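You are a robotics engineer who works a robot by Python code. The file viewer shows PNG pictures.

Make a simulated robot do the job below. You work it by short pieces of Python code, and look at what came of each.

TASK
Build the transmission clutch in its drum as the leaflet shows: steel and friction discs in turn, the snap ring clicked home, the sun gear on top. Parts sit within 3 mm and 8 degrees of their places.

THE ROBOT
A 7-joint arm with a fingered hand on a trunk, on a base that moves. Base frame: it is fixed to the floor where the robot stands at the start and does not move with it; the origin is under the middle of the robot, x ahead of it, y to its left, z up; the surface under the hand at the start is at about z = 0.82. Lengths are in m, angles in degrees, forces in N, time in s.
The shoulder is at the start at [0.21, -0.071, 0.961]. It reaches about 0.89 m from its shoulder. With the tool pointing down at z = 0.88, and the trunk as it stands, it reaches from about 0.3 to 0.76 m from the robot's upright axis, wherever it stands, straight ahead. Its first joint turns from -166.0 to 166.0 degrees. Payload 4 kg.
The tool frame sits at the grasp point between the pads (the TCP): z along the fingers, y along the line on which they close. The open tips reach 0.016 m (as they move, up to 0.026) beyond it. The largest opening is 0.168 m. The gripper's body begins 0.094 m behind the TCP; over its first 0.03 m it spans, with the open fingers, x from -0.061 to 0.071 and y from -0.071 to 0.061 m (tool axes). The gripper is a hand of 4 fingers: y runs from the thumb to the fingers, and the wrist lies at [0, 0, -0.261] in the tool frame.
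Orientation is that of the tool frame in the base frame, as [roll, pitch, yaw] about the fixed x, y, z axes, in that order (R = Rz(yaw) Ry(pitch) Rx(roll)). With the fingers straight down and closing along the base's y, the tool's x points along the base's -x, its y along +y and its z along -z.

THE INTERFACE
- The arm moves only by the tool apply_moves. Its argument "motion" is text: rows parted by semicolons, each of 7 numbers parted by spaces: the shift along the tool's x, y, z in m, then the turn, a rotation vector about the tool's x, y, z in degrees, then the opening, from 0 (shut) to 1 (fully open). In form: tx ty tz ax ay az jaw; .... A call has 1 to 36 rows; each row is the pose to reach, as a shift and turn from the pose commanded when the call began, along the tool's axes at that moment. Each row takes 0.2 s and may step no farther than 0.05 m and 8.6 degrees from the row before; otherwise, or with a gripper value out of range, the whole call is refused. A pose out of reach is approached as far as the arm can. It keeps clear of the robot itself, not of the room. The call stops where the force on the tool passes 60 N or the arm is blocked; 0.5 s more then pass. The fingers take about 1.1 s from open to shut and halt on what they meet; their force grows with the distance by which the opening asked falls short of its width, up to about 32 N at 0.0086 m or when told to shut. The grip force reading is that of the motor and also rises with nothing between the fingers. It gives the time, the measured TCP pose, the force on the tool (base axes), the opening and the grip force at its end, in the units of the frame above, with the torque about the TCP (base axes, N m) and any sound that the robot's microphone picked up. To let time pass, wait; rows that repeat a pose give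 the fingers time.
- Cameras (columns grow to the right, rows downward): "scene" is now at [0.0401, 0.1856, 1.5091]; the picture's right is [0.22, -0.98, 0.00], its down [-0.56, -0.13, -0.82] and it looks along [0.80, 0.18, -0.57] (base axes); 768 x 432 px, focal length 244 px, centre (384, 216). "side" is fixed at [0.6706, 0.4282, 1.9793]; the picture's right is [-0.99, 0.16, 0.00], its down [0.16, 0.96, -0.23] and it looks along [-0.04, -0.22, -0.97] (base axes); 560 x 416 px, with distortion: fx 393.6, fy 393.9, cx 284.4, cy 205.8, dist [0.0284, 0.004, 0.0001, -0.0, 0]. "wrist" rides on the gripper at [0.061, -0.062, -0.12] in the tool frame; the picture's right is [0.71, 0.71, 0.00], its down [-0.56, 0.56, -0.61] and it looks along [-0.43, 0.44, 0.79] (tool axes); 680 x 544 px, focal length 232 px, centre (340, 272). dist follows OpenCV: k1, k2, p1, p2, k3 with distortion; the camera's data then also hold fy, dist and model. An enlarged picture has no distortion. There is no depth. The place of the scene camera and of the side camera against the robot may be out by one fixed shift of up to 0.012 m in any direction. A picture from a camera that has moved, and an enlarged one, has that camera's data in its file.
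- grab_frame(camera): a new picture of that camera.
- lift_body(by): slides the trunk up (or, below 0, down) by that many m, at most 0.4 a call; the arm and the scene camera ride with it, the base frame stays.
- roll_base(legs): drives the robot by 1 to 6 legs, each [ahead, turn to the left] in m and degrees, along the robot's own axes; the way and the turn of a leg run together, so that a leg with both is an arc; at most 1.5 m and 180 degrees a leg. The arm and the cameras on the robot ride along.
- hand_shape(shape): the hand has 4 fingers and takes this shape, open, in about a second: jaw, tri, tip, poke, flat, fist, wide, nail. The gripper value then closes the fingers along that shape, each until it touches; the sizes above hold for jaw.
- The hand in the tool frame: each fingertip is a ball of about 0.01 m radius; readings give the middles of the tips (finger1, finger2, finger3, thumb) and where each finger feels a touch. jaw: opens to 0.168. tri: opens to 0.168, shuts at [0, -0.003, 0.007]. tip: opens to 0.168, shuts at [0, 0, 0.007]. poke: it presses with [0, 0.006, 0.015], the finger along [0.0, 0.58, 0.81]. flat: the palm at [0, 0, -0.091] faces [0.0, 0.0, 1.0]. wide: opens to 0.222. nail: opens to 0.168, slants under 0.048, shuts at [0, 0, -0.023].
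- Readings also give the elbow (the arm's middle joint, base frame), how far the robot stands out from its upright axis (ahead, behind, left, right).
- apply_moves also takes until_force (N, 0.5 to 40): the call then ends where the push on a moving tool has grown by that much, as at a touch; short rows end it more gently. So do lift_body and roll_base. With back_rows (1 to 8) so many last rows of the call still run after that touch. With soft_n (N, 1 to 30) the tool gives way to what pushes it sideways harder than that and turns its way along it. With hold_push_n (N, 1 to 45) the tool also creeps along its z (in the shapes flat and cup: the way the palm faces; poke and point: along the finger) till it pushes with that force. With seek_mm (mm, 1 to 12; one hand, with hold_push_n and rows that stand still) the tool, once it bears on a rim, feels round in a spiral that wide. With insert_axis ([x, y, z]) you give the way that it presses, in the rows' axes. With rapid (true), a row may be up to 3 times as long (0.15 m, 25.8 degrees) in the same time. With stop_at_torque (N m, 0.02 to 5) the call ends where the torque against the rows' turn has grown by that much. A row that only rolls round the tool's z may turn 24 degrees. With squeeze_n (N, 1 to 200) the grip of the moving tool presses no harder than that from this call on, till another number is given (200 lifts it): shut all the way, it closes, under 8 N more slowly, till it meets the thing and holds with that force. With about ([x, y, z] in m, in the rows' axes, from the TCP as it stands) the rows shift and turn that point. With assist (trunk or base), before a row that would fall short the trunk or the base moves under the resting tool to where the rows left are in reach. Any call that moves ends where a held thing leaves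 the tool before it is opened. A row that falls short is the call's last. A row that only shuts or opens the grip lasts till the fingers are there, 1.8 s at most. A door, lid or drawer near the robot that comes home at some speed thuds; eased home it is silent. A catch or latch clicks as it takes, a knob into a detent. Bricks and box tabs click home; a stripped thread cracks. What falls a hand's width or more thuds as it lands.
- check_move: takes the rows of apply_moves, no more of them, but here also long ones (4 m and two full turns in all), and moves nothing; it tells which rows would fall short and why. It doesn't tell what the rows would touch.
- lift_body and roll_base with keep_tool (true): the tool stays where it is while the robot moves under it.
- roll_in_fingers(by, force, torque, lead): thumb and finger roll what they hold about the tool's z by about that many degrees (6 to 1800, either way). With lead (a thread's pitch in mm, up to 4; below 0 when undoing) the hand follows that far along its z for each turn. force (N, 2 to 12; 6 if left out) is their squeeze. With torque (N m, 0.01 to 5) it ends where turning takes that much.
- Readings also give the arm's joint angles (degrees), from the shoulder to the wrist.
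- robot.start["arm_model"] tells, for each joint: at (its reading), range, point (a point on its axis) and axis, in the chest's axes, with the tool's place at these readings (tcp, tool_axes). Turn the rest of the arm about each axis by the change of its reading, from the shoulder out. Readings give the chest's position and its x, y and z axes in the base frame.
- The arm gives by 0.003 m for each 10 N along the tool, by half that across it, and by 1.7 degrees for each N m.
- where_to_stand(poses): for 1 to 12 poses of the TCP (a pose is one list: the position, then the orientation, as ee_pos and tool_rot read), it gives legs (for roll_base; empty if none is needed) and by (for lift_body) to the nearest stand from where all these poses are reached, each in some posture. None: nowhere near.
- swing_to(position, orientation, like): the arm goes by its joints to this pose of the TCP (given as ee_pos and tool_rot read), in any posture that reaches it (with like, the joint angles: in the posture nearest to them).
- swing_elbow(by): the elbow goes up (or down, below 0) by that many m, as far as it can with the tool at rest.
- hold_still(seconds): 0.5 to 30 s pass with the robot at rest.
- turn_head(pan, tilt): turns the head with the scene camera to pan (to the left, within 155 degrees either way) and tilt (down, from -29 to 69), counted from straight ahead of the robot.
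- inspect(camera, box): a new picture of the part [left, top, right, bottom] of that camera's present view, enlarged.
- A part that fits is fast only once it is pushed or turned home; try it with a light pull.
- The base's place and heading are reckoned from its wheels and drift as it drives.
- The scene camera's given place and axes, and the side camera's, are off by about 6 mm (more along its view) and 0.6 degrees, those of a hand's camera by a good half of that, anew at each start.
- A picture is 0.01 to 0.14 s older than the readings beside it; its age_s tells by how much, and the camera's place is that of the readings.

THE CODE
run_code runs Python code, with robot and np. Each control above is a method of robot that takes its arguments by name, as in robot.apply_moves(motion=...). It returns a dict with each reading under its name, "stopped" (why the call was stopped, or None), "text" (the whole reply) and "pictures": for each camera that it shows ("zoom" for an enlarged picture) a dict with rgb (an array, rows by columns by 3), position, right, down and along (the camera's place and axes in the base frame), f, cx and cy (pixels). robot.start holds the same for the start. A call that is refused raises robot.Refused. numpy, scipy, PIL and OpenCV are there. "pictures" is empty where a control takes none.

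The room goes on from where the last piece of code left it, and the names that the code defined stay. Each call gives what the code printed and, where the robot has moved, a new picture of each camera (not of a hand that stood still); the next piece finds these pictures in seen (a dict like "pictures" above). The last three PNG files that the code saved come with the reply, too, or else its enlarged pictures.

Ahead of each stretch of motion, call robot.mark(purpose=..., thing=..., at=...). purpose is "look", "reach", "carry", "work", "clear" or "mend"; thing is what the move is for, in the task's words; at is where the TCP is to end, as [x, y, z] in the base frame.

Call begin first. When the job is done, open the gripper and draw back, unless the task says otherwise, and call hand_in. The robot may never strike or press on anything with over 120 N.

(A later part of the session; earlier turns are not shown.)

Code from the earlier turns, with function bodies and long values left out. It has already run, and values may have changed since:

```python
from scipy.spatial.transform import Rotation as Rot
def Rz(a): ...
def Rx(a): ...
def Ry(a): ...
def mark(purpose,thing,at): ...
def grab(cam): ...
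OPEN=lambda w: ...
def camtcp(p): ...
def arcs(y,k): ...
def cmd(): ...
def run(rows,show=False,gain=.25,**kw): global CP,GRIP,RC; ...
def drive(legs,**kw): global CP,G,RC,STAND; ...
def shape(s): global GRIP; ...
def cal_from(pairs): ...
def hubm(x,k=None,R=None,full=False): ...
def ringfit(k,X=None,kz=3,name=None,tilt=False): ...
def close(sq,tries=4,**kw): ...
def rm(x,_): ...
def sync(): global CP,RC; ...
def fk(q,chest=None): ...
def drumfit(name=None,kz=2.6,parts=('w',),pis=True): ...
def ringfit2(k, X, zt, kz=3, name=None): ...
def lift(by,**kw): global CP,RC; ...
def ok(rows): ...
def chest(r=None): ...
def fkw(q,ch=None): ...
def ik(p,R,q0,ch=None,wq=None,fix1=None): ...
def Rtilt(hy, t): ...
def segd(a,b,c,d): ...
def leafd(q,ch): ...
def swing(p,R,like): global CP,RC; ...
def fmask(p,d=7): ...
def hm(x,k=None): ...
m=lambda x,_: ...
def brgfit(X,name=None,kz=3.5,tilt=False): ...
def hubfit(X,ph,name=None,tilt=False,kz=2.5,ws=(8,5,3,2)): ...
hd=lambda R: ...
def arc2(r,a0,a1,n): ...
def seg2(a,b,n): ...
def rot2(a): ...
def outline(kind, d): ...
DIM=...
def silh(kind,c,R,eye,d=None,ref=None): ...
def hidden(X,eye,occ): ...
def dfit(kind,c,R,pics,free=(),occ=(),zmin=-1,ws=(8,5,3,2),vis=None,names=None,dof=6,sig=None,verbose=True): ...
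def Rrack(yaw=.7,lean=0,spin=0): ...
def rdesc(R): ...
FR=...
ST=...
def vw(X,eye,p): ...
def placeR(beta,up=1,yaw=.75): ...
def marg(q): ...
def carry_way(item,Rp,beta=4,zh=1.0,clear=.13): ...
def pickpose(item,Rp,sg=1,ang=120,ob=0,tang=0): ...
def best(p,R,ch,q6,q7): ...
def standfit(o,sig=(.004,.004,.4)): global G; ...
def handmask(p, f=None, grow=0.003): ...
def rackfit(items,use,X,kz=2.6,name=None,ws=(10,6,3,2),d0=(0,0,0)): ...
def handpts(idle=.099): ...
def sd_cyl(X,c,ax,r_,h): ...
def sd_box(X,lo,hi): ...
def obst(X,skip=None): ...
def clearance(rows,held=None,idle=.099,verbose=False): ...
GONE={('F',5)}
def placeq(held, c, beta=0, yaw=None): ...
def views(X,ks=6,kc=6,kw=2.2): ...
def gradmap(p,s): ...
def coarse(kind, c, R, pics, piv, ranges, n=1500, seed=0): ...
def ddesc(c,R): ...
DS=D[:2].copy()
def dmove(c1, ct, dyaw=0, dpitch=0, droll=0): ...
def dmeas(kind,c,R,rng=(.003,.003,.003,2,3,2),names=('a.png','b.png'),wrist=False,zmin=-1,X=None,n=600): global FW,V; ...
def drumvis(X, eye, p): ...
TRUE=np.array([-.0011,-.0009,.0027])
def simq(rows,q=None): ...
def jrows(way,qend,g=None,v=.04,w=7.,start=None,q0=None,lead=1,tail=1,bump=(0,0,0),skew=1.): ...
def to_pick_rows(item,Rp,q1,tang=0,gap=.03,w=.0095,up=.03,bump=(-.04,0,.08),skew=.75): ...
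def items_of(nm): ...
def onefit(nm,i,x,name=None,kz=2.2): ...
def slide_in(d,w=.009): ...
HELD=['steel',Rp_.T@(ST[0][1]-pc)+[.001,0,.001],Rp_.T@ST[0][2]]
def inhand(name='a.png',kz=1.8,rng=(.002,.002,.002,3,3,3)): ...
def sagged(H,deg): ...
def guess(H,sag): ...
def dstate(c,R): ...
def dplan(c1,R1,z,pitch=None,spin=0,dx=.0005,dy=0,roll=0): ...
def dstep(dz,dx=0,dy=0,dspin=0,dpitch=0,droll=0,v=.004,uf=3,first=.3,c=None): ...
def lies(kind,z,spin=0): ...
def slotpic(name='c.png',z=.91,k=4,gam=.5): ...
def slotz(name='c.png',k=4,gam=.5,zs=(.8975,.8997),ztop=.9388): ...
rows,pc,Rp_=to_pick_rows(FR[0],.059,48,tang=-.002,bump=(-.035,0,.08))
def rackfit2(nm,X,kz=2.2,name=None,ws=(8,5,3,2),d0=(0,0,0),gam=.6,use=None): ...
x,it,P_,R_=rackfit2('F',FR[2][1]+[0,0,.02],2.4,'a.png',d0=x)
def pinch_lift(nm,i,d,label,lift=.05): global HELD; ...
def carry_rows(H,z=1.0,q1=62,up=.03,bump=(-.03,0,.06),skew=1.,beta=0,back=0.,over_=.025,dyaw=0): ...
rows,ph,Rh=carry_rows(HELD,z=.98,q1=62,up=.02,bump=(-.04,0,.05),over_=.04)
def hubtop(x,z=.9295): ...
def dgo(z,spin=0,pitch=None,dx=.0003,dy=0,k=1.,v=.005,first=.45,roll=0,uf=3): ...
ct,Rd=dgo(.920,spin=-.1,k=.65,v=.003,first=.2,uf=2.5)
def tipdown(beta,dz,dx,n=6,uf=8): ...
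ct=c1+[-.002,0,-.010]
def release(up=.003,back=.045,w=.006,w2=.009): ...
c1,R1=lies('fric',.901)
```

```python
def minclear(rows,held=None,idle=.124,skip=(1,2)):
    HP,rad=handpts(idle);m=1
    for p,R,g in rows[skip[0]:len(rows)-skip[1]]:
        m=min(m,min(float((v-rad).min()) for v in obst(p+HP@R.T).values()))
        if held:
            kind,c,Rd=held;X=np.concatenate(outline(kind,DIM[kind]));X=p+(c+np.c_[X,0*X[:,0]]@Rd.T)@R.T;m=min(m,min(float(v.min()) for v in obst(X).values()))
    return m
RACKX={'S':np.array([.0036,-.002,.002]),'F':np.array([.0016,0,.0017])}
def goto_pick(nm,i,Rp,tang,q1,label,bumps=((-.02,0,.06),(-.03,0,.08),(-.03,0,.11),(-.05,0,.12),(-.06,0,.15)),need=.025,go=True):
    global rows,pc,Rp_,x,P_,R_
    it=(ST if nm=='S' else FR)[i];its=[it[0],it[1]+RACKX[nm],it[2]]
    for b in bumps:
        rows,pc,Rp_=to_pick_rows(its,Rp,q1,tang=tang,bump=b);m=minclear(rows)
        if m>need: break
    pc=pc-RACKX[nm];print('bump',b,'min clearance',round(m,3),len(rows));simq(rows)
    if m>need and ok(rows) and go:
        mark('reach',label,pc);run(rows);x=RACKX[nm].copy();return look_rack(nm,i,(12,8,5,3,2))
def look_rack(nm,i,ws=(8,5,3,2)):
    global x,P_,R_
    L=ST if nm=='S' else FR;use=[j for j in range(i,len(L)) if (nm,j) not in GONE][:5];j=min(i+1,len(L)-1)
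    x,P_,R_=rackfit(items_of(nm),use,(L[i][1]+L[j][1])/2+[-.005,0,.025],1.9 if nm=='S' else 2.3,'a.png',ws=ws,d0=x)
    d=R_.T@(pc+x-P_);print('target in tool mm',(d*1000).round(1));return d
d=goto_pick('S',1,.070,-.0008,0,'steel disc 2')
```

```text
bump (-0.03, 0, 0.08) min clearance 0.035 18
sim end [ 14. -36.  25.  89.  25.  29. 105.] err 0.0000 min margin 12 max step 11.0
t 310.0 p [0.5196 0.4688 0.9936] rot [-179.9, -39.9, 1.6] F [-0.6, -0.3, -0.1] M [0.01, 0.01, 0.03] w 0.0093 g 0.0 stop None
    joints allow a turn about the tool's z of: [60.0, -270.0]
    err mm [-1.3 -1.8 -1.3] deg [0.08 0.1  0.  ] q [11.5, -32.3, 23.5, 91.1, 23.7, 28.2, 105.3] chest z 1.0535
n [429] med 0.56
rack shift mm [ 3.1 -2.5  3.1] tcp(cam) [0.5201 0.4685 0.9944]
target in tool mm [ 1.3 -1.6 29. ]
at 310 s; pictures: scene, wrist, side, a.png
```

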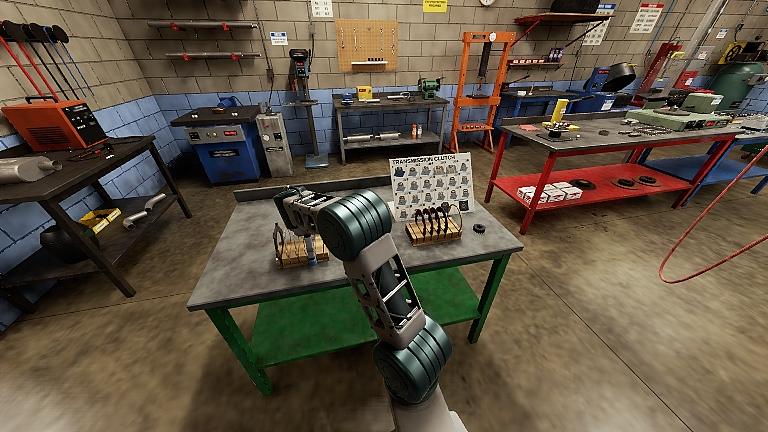

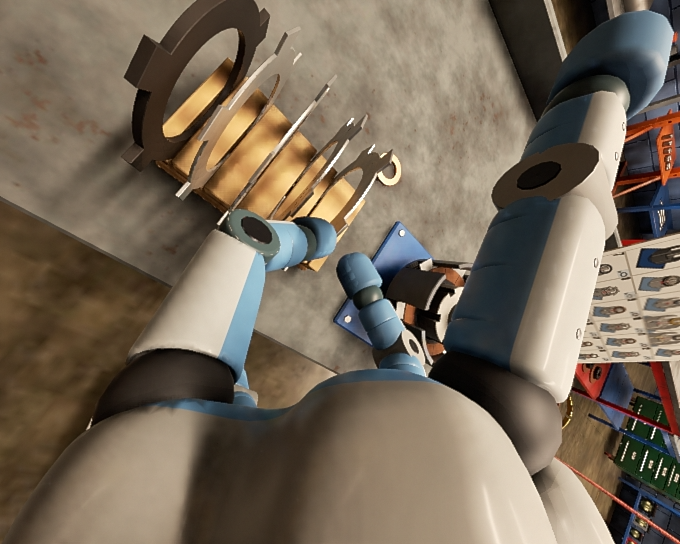

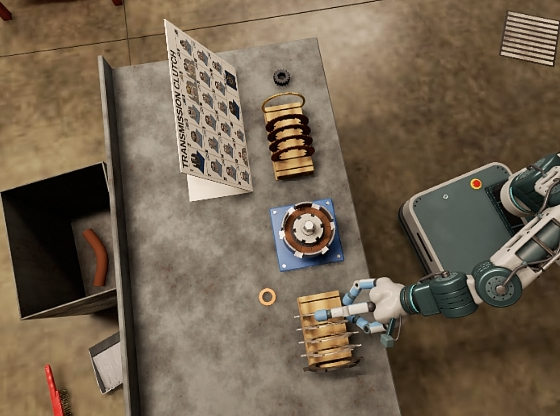

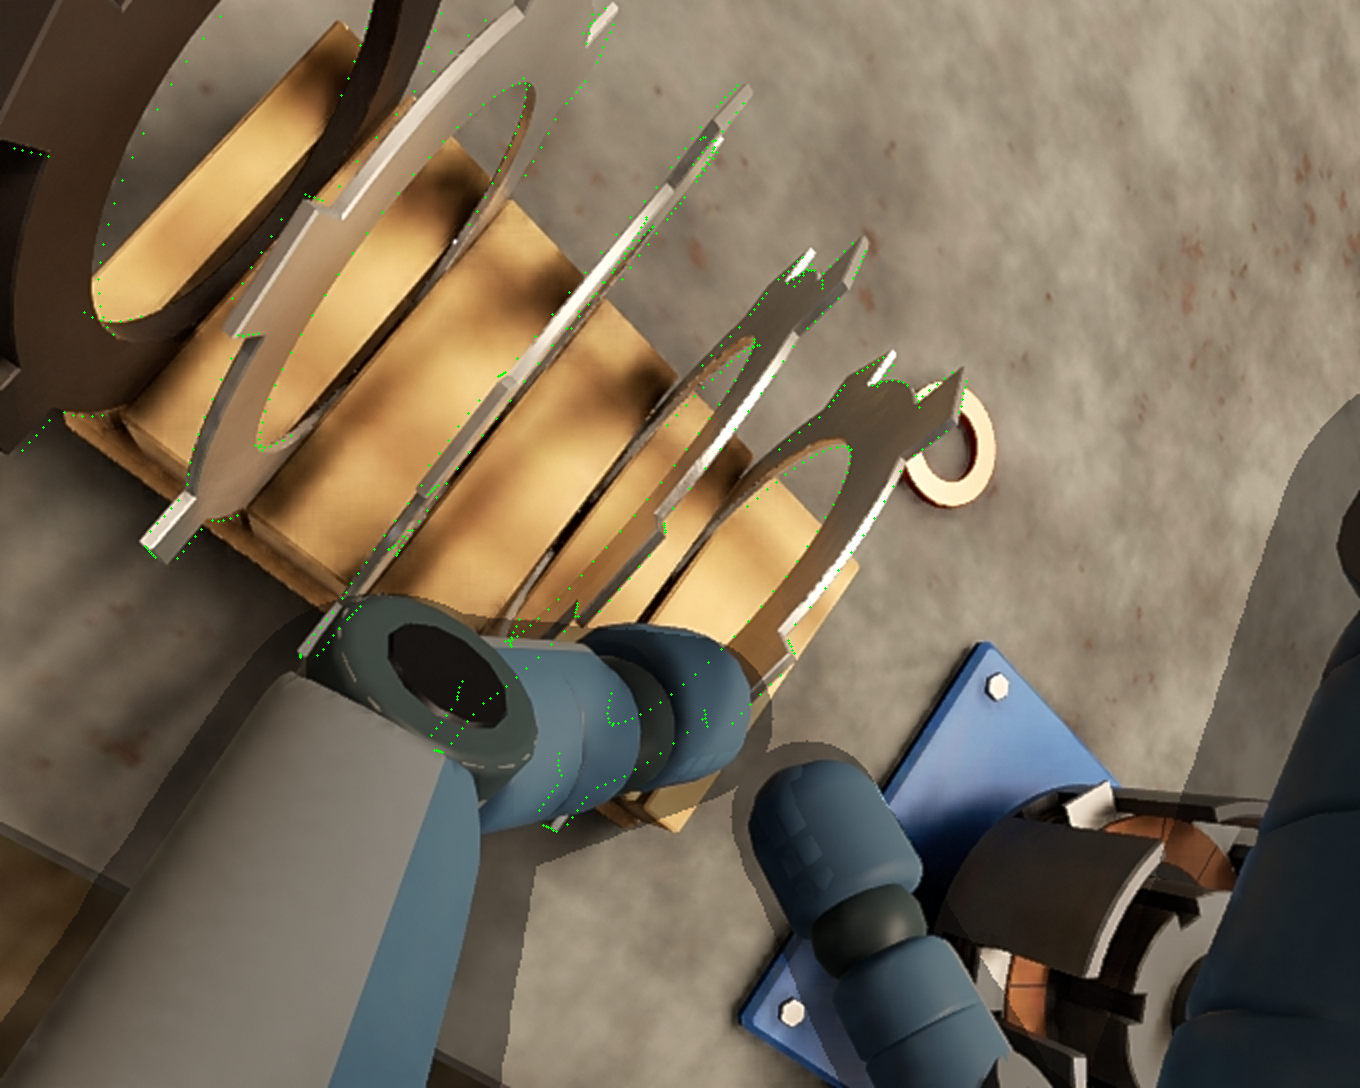

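```python
def take(nm,i,d,label,lift=.05,tol=(.0016,.003,.0022)):
    r=slide_in(d*[.8,.7,1]+[0,0,-.0003 if nm=='S' else .0005])
    if r['stopped']: return None
    d=look_rack(nm,i)
    if (abs(d)>.005).any(): print('too far off');return None
    return pinch_lift(nm,i,d*.6 if (abs(d)>tol).any() else [0,0,0],label,lift)
r=take('S',1,d,'steel disc 2',.055)
SAG={'steel':(14.7,-2.2),'fric':(8.3,-2.2)}
def hover_pose(H,z,pitch,dx=.0003):
    ph,Rh=placeq(H,[DS[0],DS[1],z]);sag,sw=SAG[H[0]];piv=ph+Rh@np.array([0,0,.0055]);Q=Rz(sw)@Ry(sag);c=piv+Q@(ph+Rh@H[1]-piv)
    Hs=[H[0],Rh.T@(c-ph),Rh.T@Q@Rh@H[2]];Q2=Ry(pitch-sag)@Rz(-sw);ct=np.array([DS[0]+dx,DS[1],z])
    return ct-TRUE+Q2@(ph-c),Q2@Rh,Hs
def goto_hover(z,pitch,label,q1=62,up=.025,bumps=((-.02,0,.04),(-.03,0,.06),(-.04,0,.08),(-.05,0,.11)),over_=.06,need=.02,go=True):
    global rows,HS,c1,R1
    ph,Rh,HS=hover_pose(HELD,z,pitch);p0,R0=cmd();way=[(p0+[0,0,up],R0),(ph+[0,0,over_],Rh),(ph+[0,0,.012],Rh),(ph,Rh)]
    for b in bumps:
        rows=jrows(way,[q1,-55,50,110,-25,-70,-25],g=0.,bump=b,v=.035,w=6.,tail=2);n=len(rows)
        m=min(minclear(rows,HELD,.099,(1,4)),minclear(rows,HS,.099,(n//3,4)))
        if m>need: break
    print('bump',b,'min clearance',round(m,3),n);simq(rows)
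    if m>need and ok(rows) and go:
        mark('carry',label,ph);run(rows);P_,R_=camtcp(grab('wrist'));c=P_+R_@HS[1]+TRUE;c1,R1=dmeas(HS[0],c,R_@HS[2],[.005,.005,.004,4,5,4],X=c)
if r: goto_hover(.966,10,'steel disc 2',go=False);clearance(rows,HS)
```

```text
t 311.8 p [0.5403 0.4713 0.974 ] rot [-179.9, -39.9, 1.6] F [-0.1, 0.2, -0.5] M [-0.01, 0.02, -0.07] w 0.0093 g 0.0 stop None
    joints allow a turn about the tool's z of: [60.0, -270.0]
    err mm [1.3 1.2 1.3] deg [ 0.01 -0.01 -0.04] q [11.1, -30.3, 28.7, 87.3, 22.2, 26.7, 105.1] chest z 1.0535
    tips [[0.124, 0.0004, -0.0128], [0.0003, 0.0138, 0.0058], [-0.1236, 0.0007, -0.0123], [0.0001, -0.0136, 0.0076]]
n [371] med 0.54
rack shift mm [ 3.3 -0.8  2.7] tcp(cam) [0.5405 0.4725 0.9748]
target in tool mm [-1.9  0.3  1.3]
t 312.3 p [0.5394 0.4725 0.9728] rot [-179.9, -39.9, 1.7] F [0.3, -0.8, -0.3] M [-0.02, 0.06, -0.01] w 0.0093 g 0.0 stop None
    joints allow a turn about the tool's z of: [60.0, -270.0]
    err mm [0.5 2.3 1.1] deg [ 0.01 -0.01  0.07] q [11.1, -30.4, 28.6, 87.7, 22.2, 26.4, 105.2] chest z 1.0535
t 313.7 p [0.5396 0.4725 0.9725] rot [-179.9, -39.9, 1.6] F [0.2, 0.4, -0.1] M [0.04, -0.02, 0.02] w 0.0003 g 30.3 stop None
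    mean force: [0.07, 0.18, -0.09]
    touch: [-, [-0.0004, 0.0017, 0.0066], -, [-0.0005, 0.0013, 0.0047]]
    joints allow a turn about the tool's z of: [60.0, -270.0]
    err mm [0.6 1.7 0.5] deg [ 0.   -0.   -0.05] q [11.1, -30.4, 28.7, 87.6, 22.2, 26.4, 105.2] chest z 1.0535
    tips [[0.1128, -0.0001, -0.0041], [0.0008, 0.0077, 0.0062], [-0.1116, -0.0006, -0.0041], [0.0003, -0.0064, 0.0049]]
held centre [-12.9  -0.   75.2]
t 315.4 p [0.5398 0.4711 1.0287] rot [-179.9, -40.0, 1.6] F [-0.3, -0.3, -1.1] M [0.01, 0.06, 0.0] w 0.0003 g 30.4 stop None
    touch: [-, [-0.0001, 0.0021, 0.0058], -, [0.0011, 0.0005, 0.0053]]
    joints allow a turn about the tool's z of: [70.0, -270.0]
    err mm [ 0.6 -0.1  1.6] deg [ 0.01 -0.1  -0.04] q [9.3, -28.3, 25.1, 81.7, 24.2, 35.2, 100.8] chest z 1.0535
    tips [[0.0984, 0.0001, 0.0055], [0.0008, 0.0077, 0.0062], [-0.0973, 0.0001, 0.0052], [0.0003, -0.0064, 0.0049]]
bump (-0.03, 0, 0.06) min clearance 0.034 24
sim end [ 69. -66.  45. 117. -13. -76. -14.] err 0.0000 min margin 23 max step 8.0
S252/S2-1 S259/S21 S266/S210 S275/S218 S281/S225 S286/S234 drum76/S242 drum66/S251 drum59/S259 drum56/drum58 drum56/drum51 shaft52/drum45 shaft43/drum41 shaft37/drum39 shaft34/drum40 shaft35/drum42 shaft38/shaft42 shaft42/shaft38 shaft53/shaft38 drum49/shaft41 drum45/shaft47 drum32/shaft36 drum13/drum21 drum6/drum11
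at 315 s; pictures: scene, wrist, side, a.png
```

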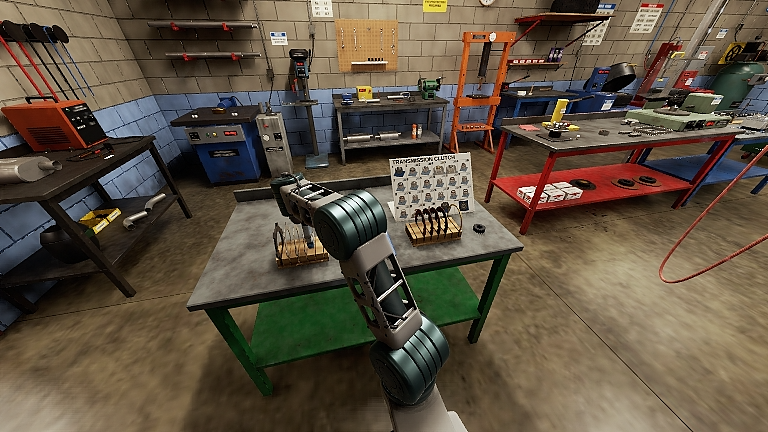

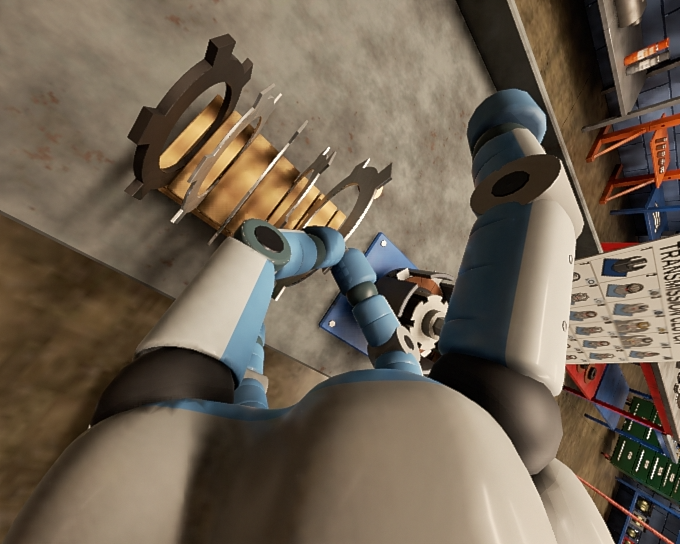

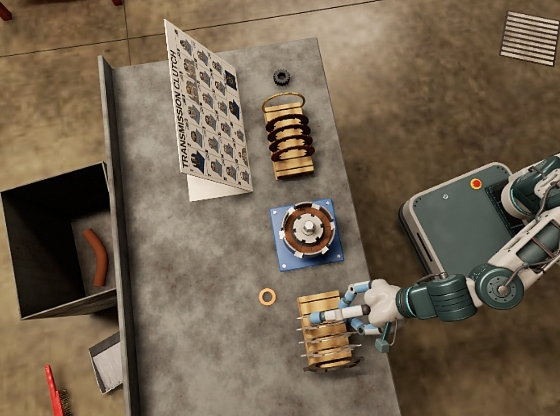

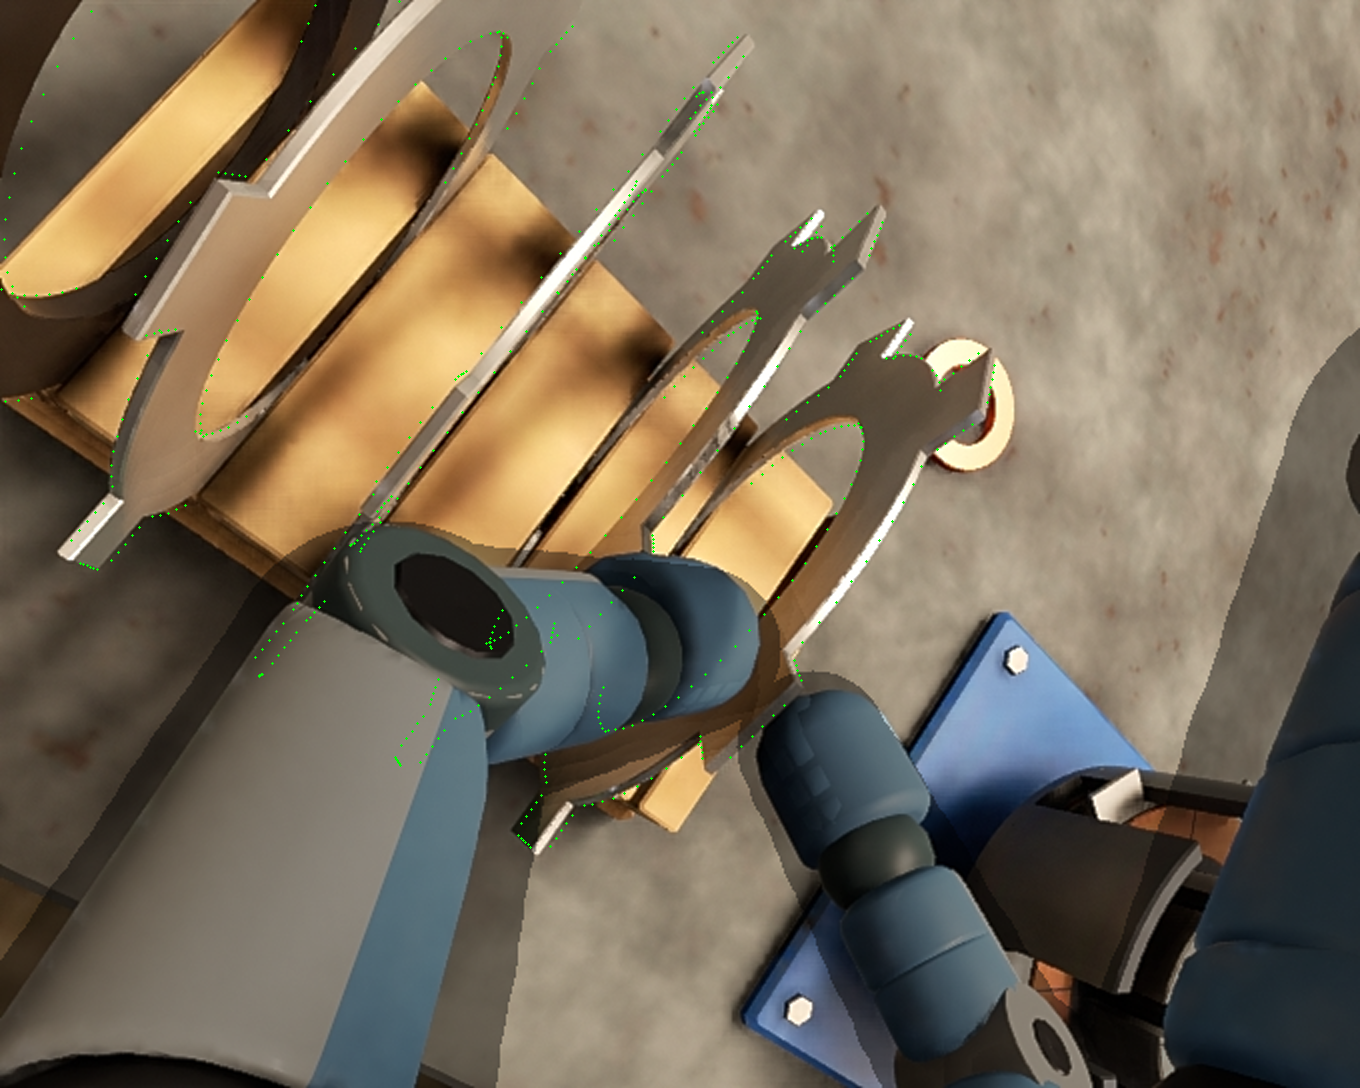

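```python
goto_hover(.966,10,'steel disc 2')
```

```text
bump (-0.03, 0, 0.06) min clearance 0.034 24
sim end [ 69. -66.  45. 117. -13. -76. -14.] err 0.0000 min margin 23 max step 8.0
t 320.7 p [0.5064 0.251  0.9762] rot [85.3, 0.8, 103.7] F [-0.8, -0.3, -1.7] M [-0.01, 0.09, -0.03] w 0.0004 g 30.2 stop None
    touch: [-, [0.0, 0.0019, 0.0041], -, [-0.0002, -0.0003, 0.0075]]
    joints allow a turn about the tool's z of: [250.0, -180.0]
    err mm [ 1.6 -0.1  1. ] deg [ 0.27 -0.06 -0.07] q [68.4, -63.9, 44.6, 117.4, -16.8, -76.1, -16.8] chest z 1.0535
n [210, 181] med 0.48
steel centre-drum mm [ 3.8 -0.2] z 0.9686 pitch(far down) 9.1 roll(left down) 0.1 spin -0.5
   lower ball [0.5109 0.2528 0.9745] off slot middle mm 1.3 in-hand centre [-16.8 -18.1  73.6]
at 321 s; pictures: scene, wrist, side, a.png, b.png
```

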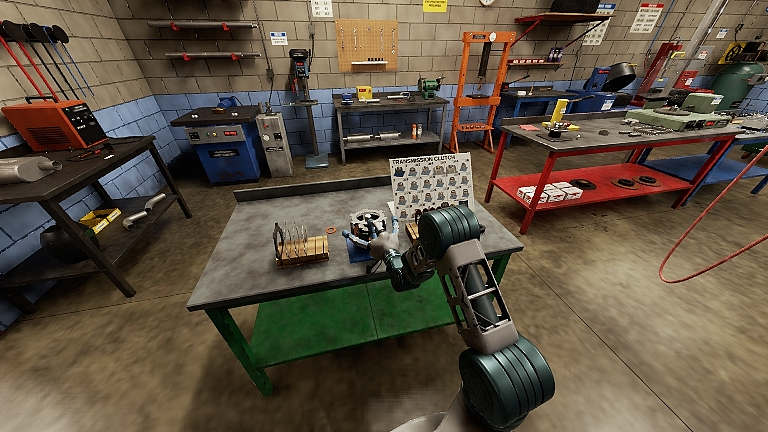

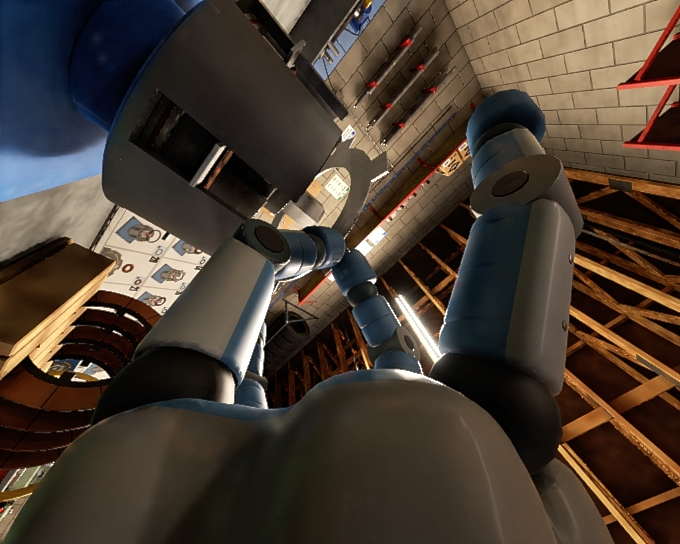

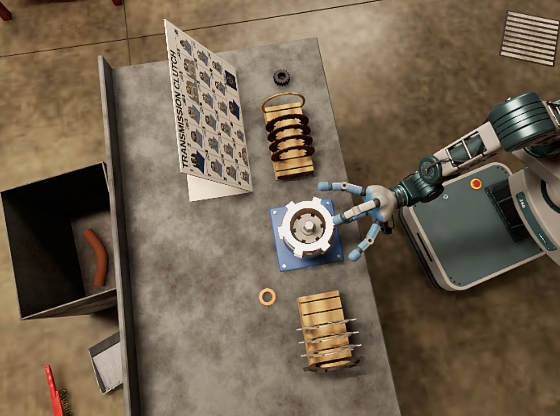

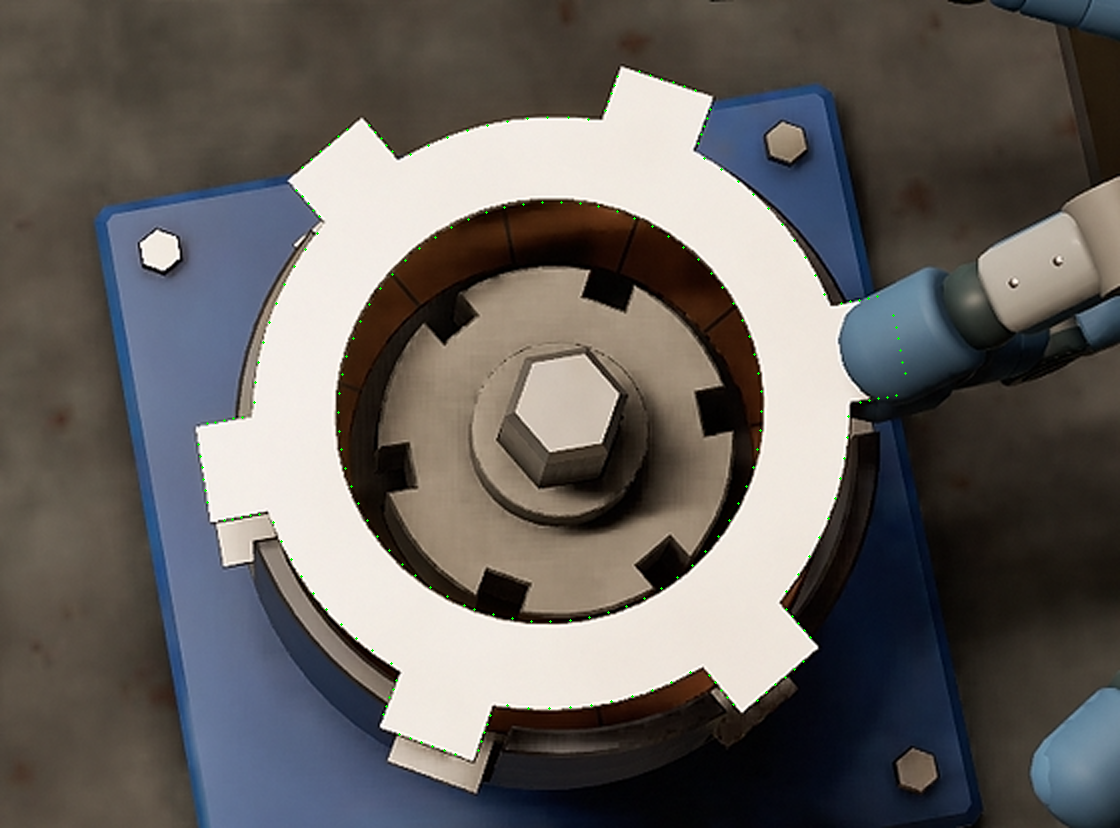

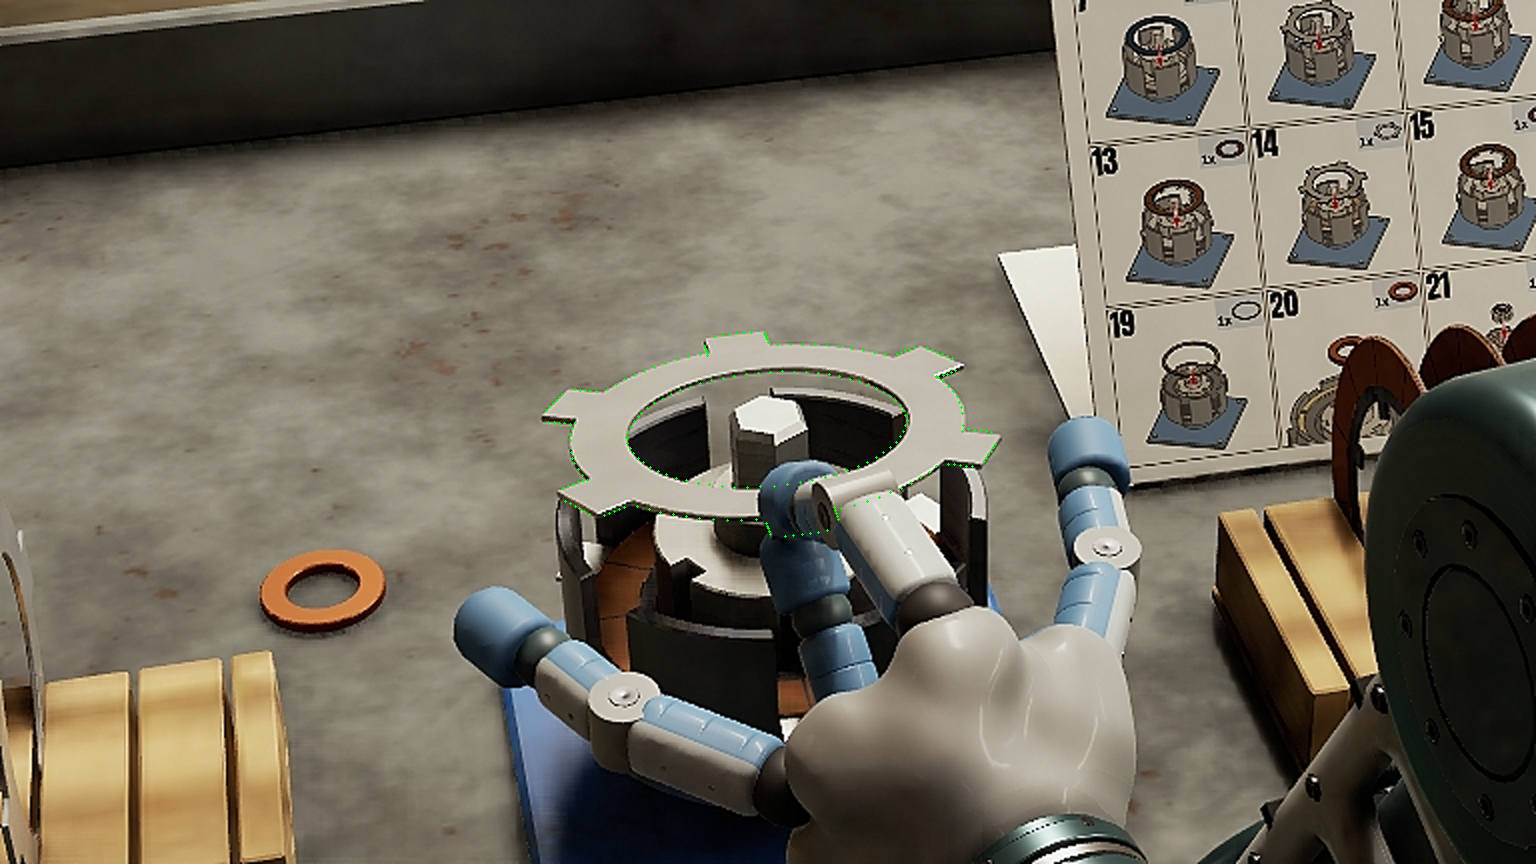

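```python
ct,Rd=dgo(.942,spin=0,k=.8,v=.004,first=.4)
c1,R1=dmeas('steel',ct,Rd,[.003,.003,.004,3,5,2],X=ct)
```

```text
t 322.5 p [0.5027 0.2516 0.9485] rot [85.2, 0.9, 104.2] F [0.4, 0.3, -2.2] M [0.02, 0.06, -0.01] w 0.0004 g 30.4 stop None
    touch: [-, [-0.0001, 0.0019, 0.0038], -, [-0.0002, -0.0012, 0.007]]
    joints allow a turn about the tool's z of: [250.0, -250.0]
    err mm [ 0.3  0.8 -0.3] deg [ 0.13 -0.16  0.08] q [74.3, -70.5, 51.4, 111.7, -17.2, -77.3, -17.4] chest z 1.0534
n [204, 151] med 0.45
steel centre-drum mm [0.  0.8] z 0.9412 pitch(far down) 9.8 roll(left down) 0.0 spin 0.4
   lower ball [0.5068 0.2518 0.9459] off slot middle mm 1.3 in-hand centre [-15.4 -17.   74.3]
at 323 s; pictures: scene, wrist, side, a.png, b.png
```

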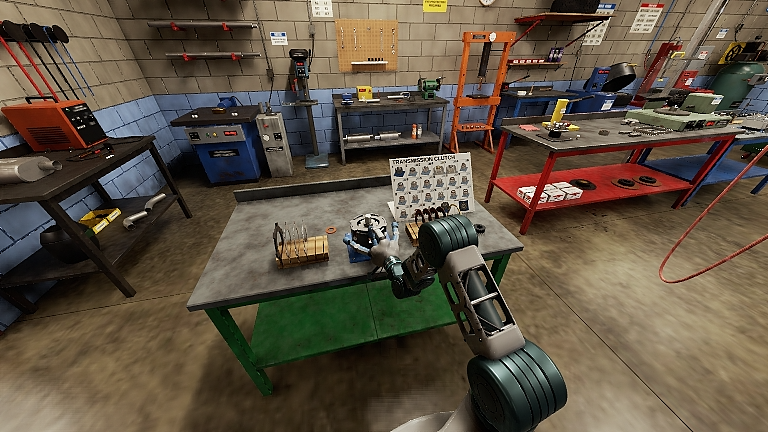

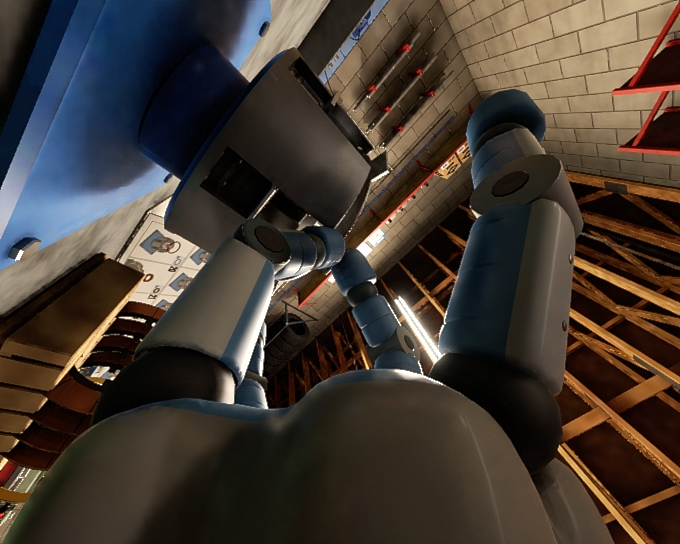

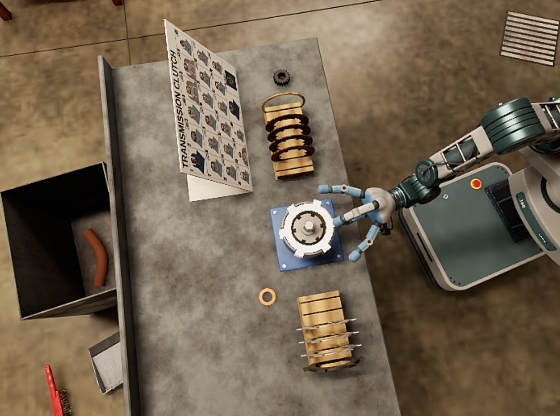

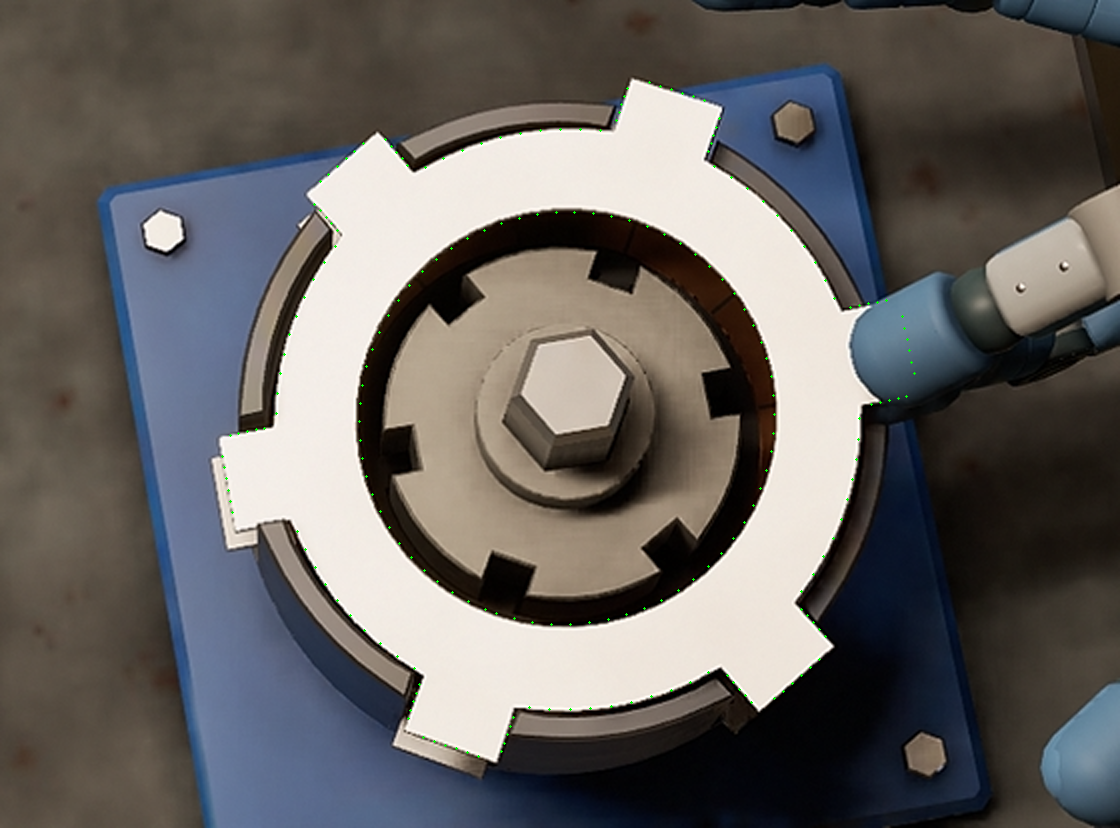

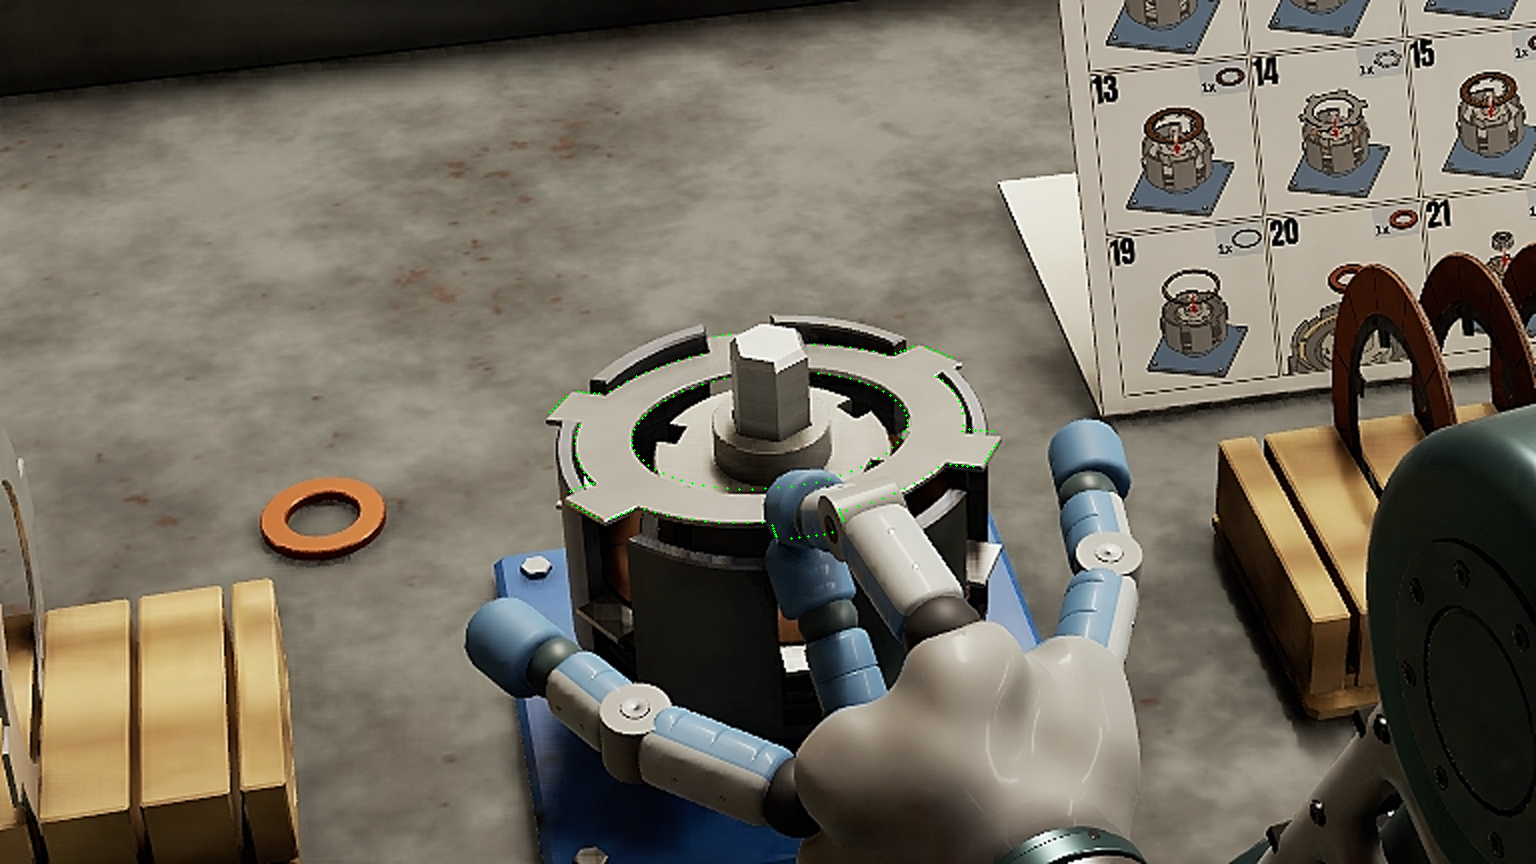

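```python
ct,Rd=dgo(.915,spin=0,k=.5,v=.004,first=.3)
c1,R1=dmeas('steel',ct,Rd,[.003,.003,.004,3,5,2],X=ct,names=None)
pt,rl,sp=dstate(c1,R1)
if c1[2]<.922 and abs(rl)<2 and pt<12:
    r=release(up=.003,back=.035);c1,R1=lies('steel',.903);slotpic()
```

```text
t 324.4 p [0.503  0.2517 0.9235] rot [85.1, 1.1, 103.9] F [0.7, -0.3, -1.5] M [0.01, 0.1, -0.02] w 0.0004 g 29.7 stop None
    touch: [-, [-0.0002, 0.002, 0.0047], -, [0.0006, -0.0009, 0.0076]]
    joints allow a turn about the tool's z of: [250.0, -250.0]
    err mm [0.4 0.8 1. ] deg [-0.08 -0.27 -0.03] q [74.3, -71.0, 56.7, 109.0, -16.9, -80.1, -17.4] chest z 1.0535
n [165, 82] med 0.42
steel centre-drum mm [-0.4  0.2] z 0.9152 pitch(far down) 8.5 roll(left down) 0.2 spin -0.0
   lower ball [0.5068 0.2517 0.9208] off slot middle mm 1.2 in-hand centre [-15.2 -18.2  73.8]
t 326.7 p [0.4665 0.2471 0.9245] rot [85.1, 1.1, 103.7] F [0.4, 0.7, 0.1] M [0.02, -0.01, -0.01] w 0.0089 g 0.1 stop None
    joints allow a turn about the tool's z of: [250.0, -220.0]
    err mm [-1.5  1.  -1.3] deg [-0.06 -0.2  -0.22] q [79.2, -77.0, 54.6, 114.8, -16.7, -83.9, -17.5] chest z 1.0535
    tips [[0.1232, 0.0004, -0.0114], [0.0002, 0.0134, 0.0078], [-0.1226, 0.0001, -0.0116], [0.0007, -0.0136, 0.0072]]
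n [175, 66] med 0.45
steel centre-drum mm [0.3 0.3] z 0.9033 pitch(far down) 0.6 roll(left down) -0.0 spin 0.4
   lower ball [0.4728 0.2492 0.9159] off slot middle mm 6.6 in-hand centre [-19.9 -35.3 109.8]
at 327 s; pictures: scene, wrist, side, a.png, b.png, c.png
```

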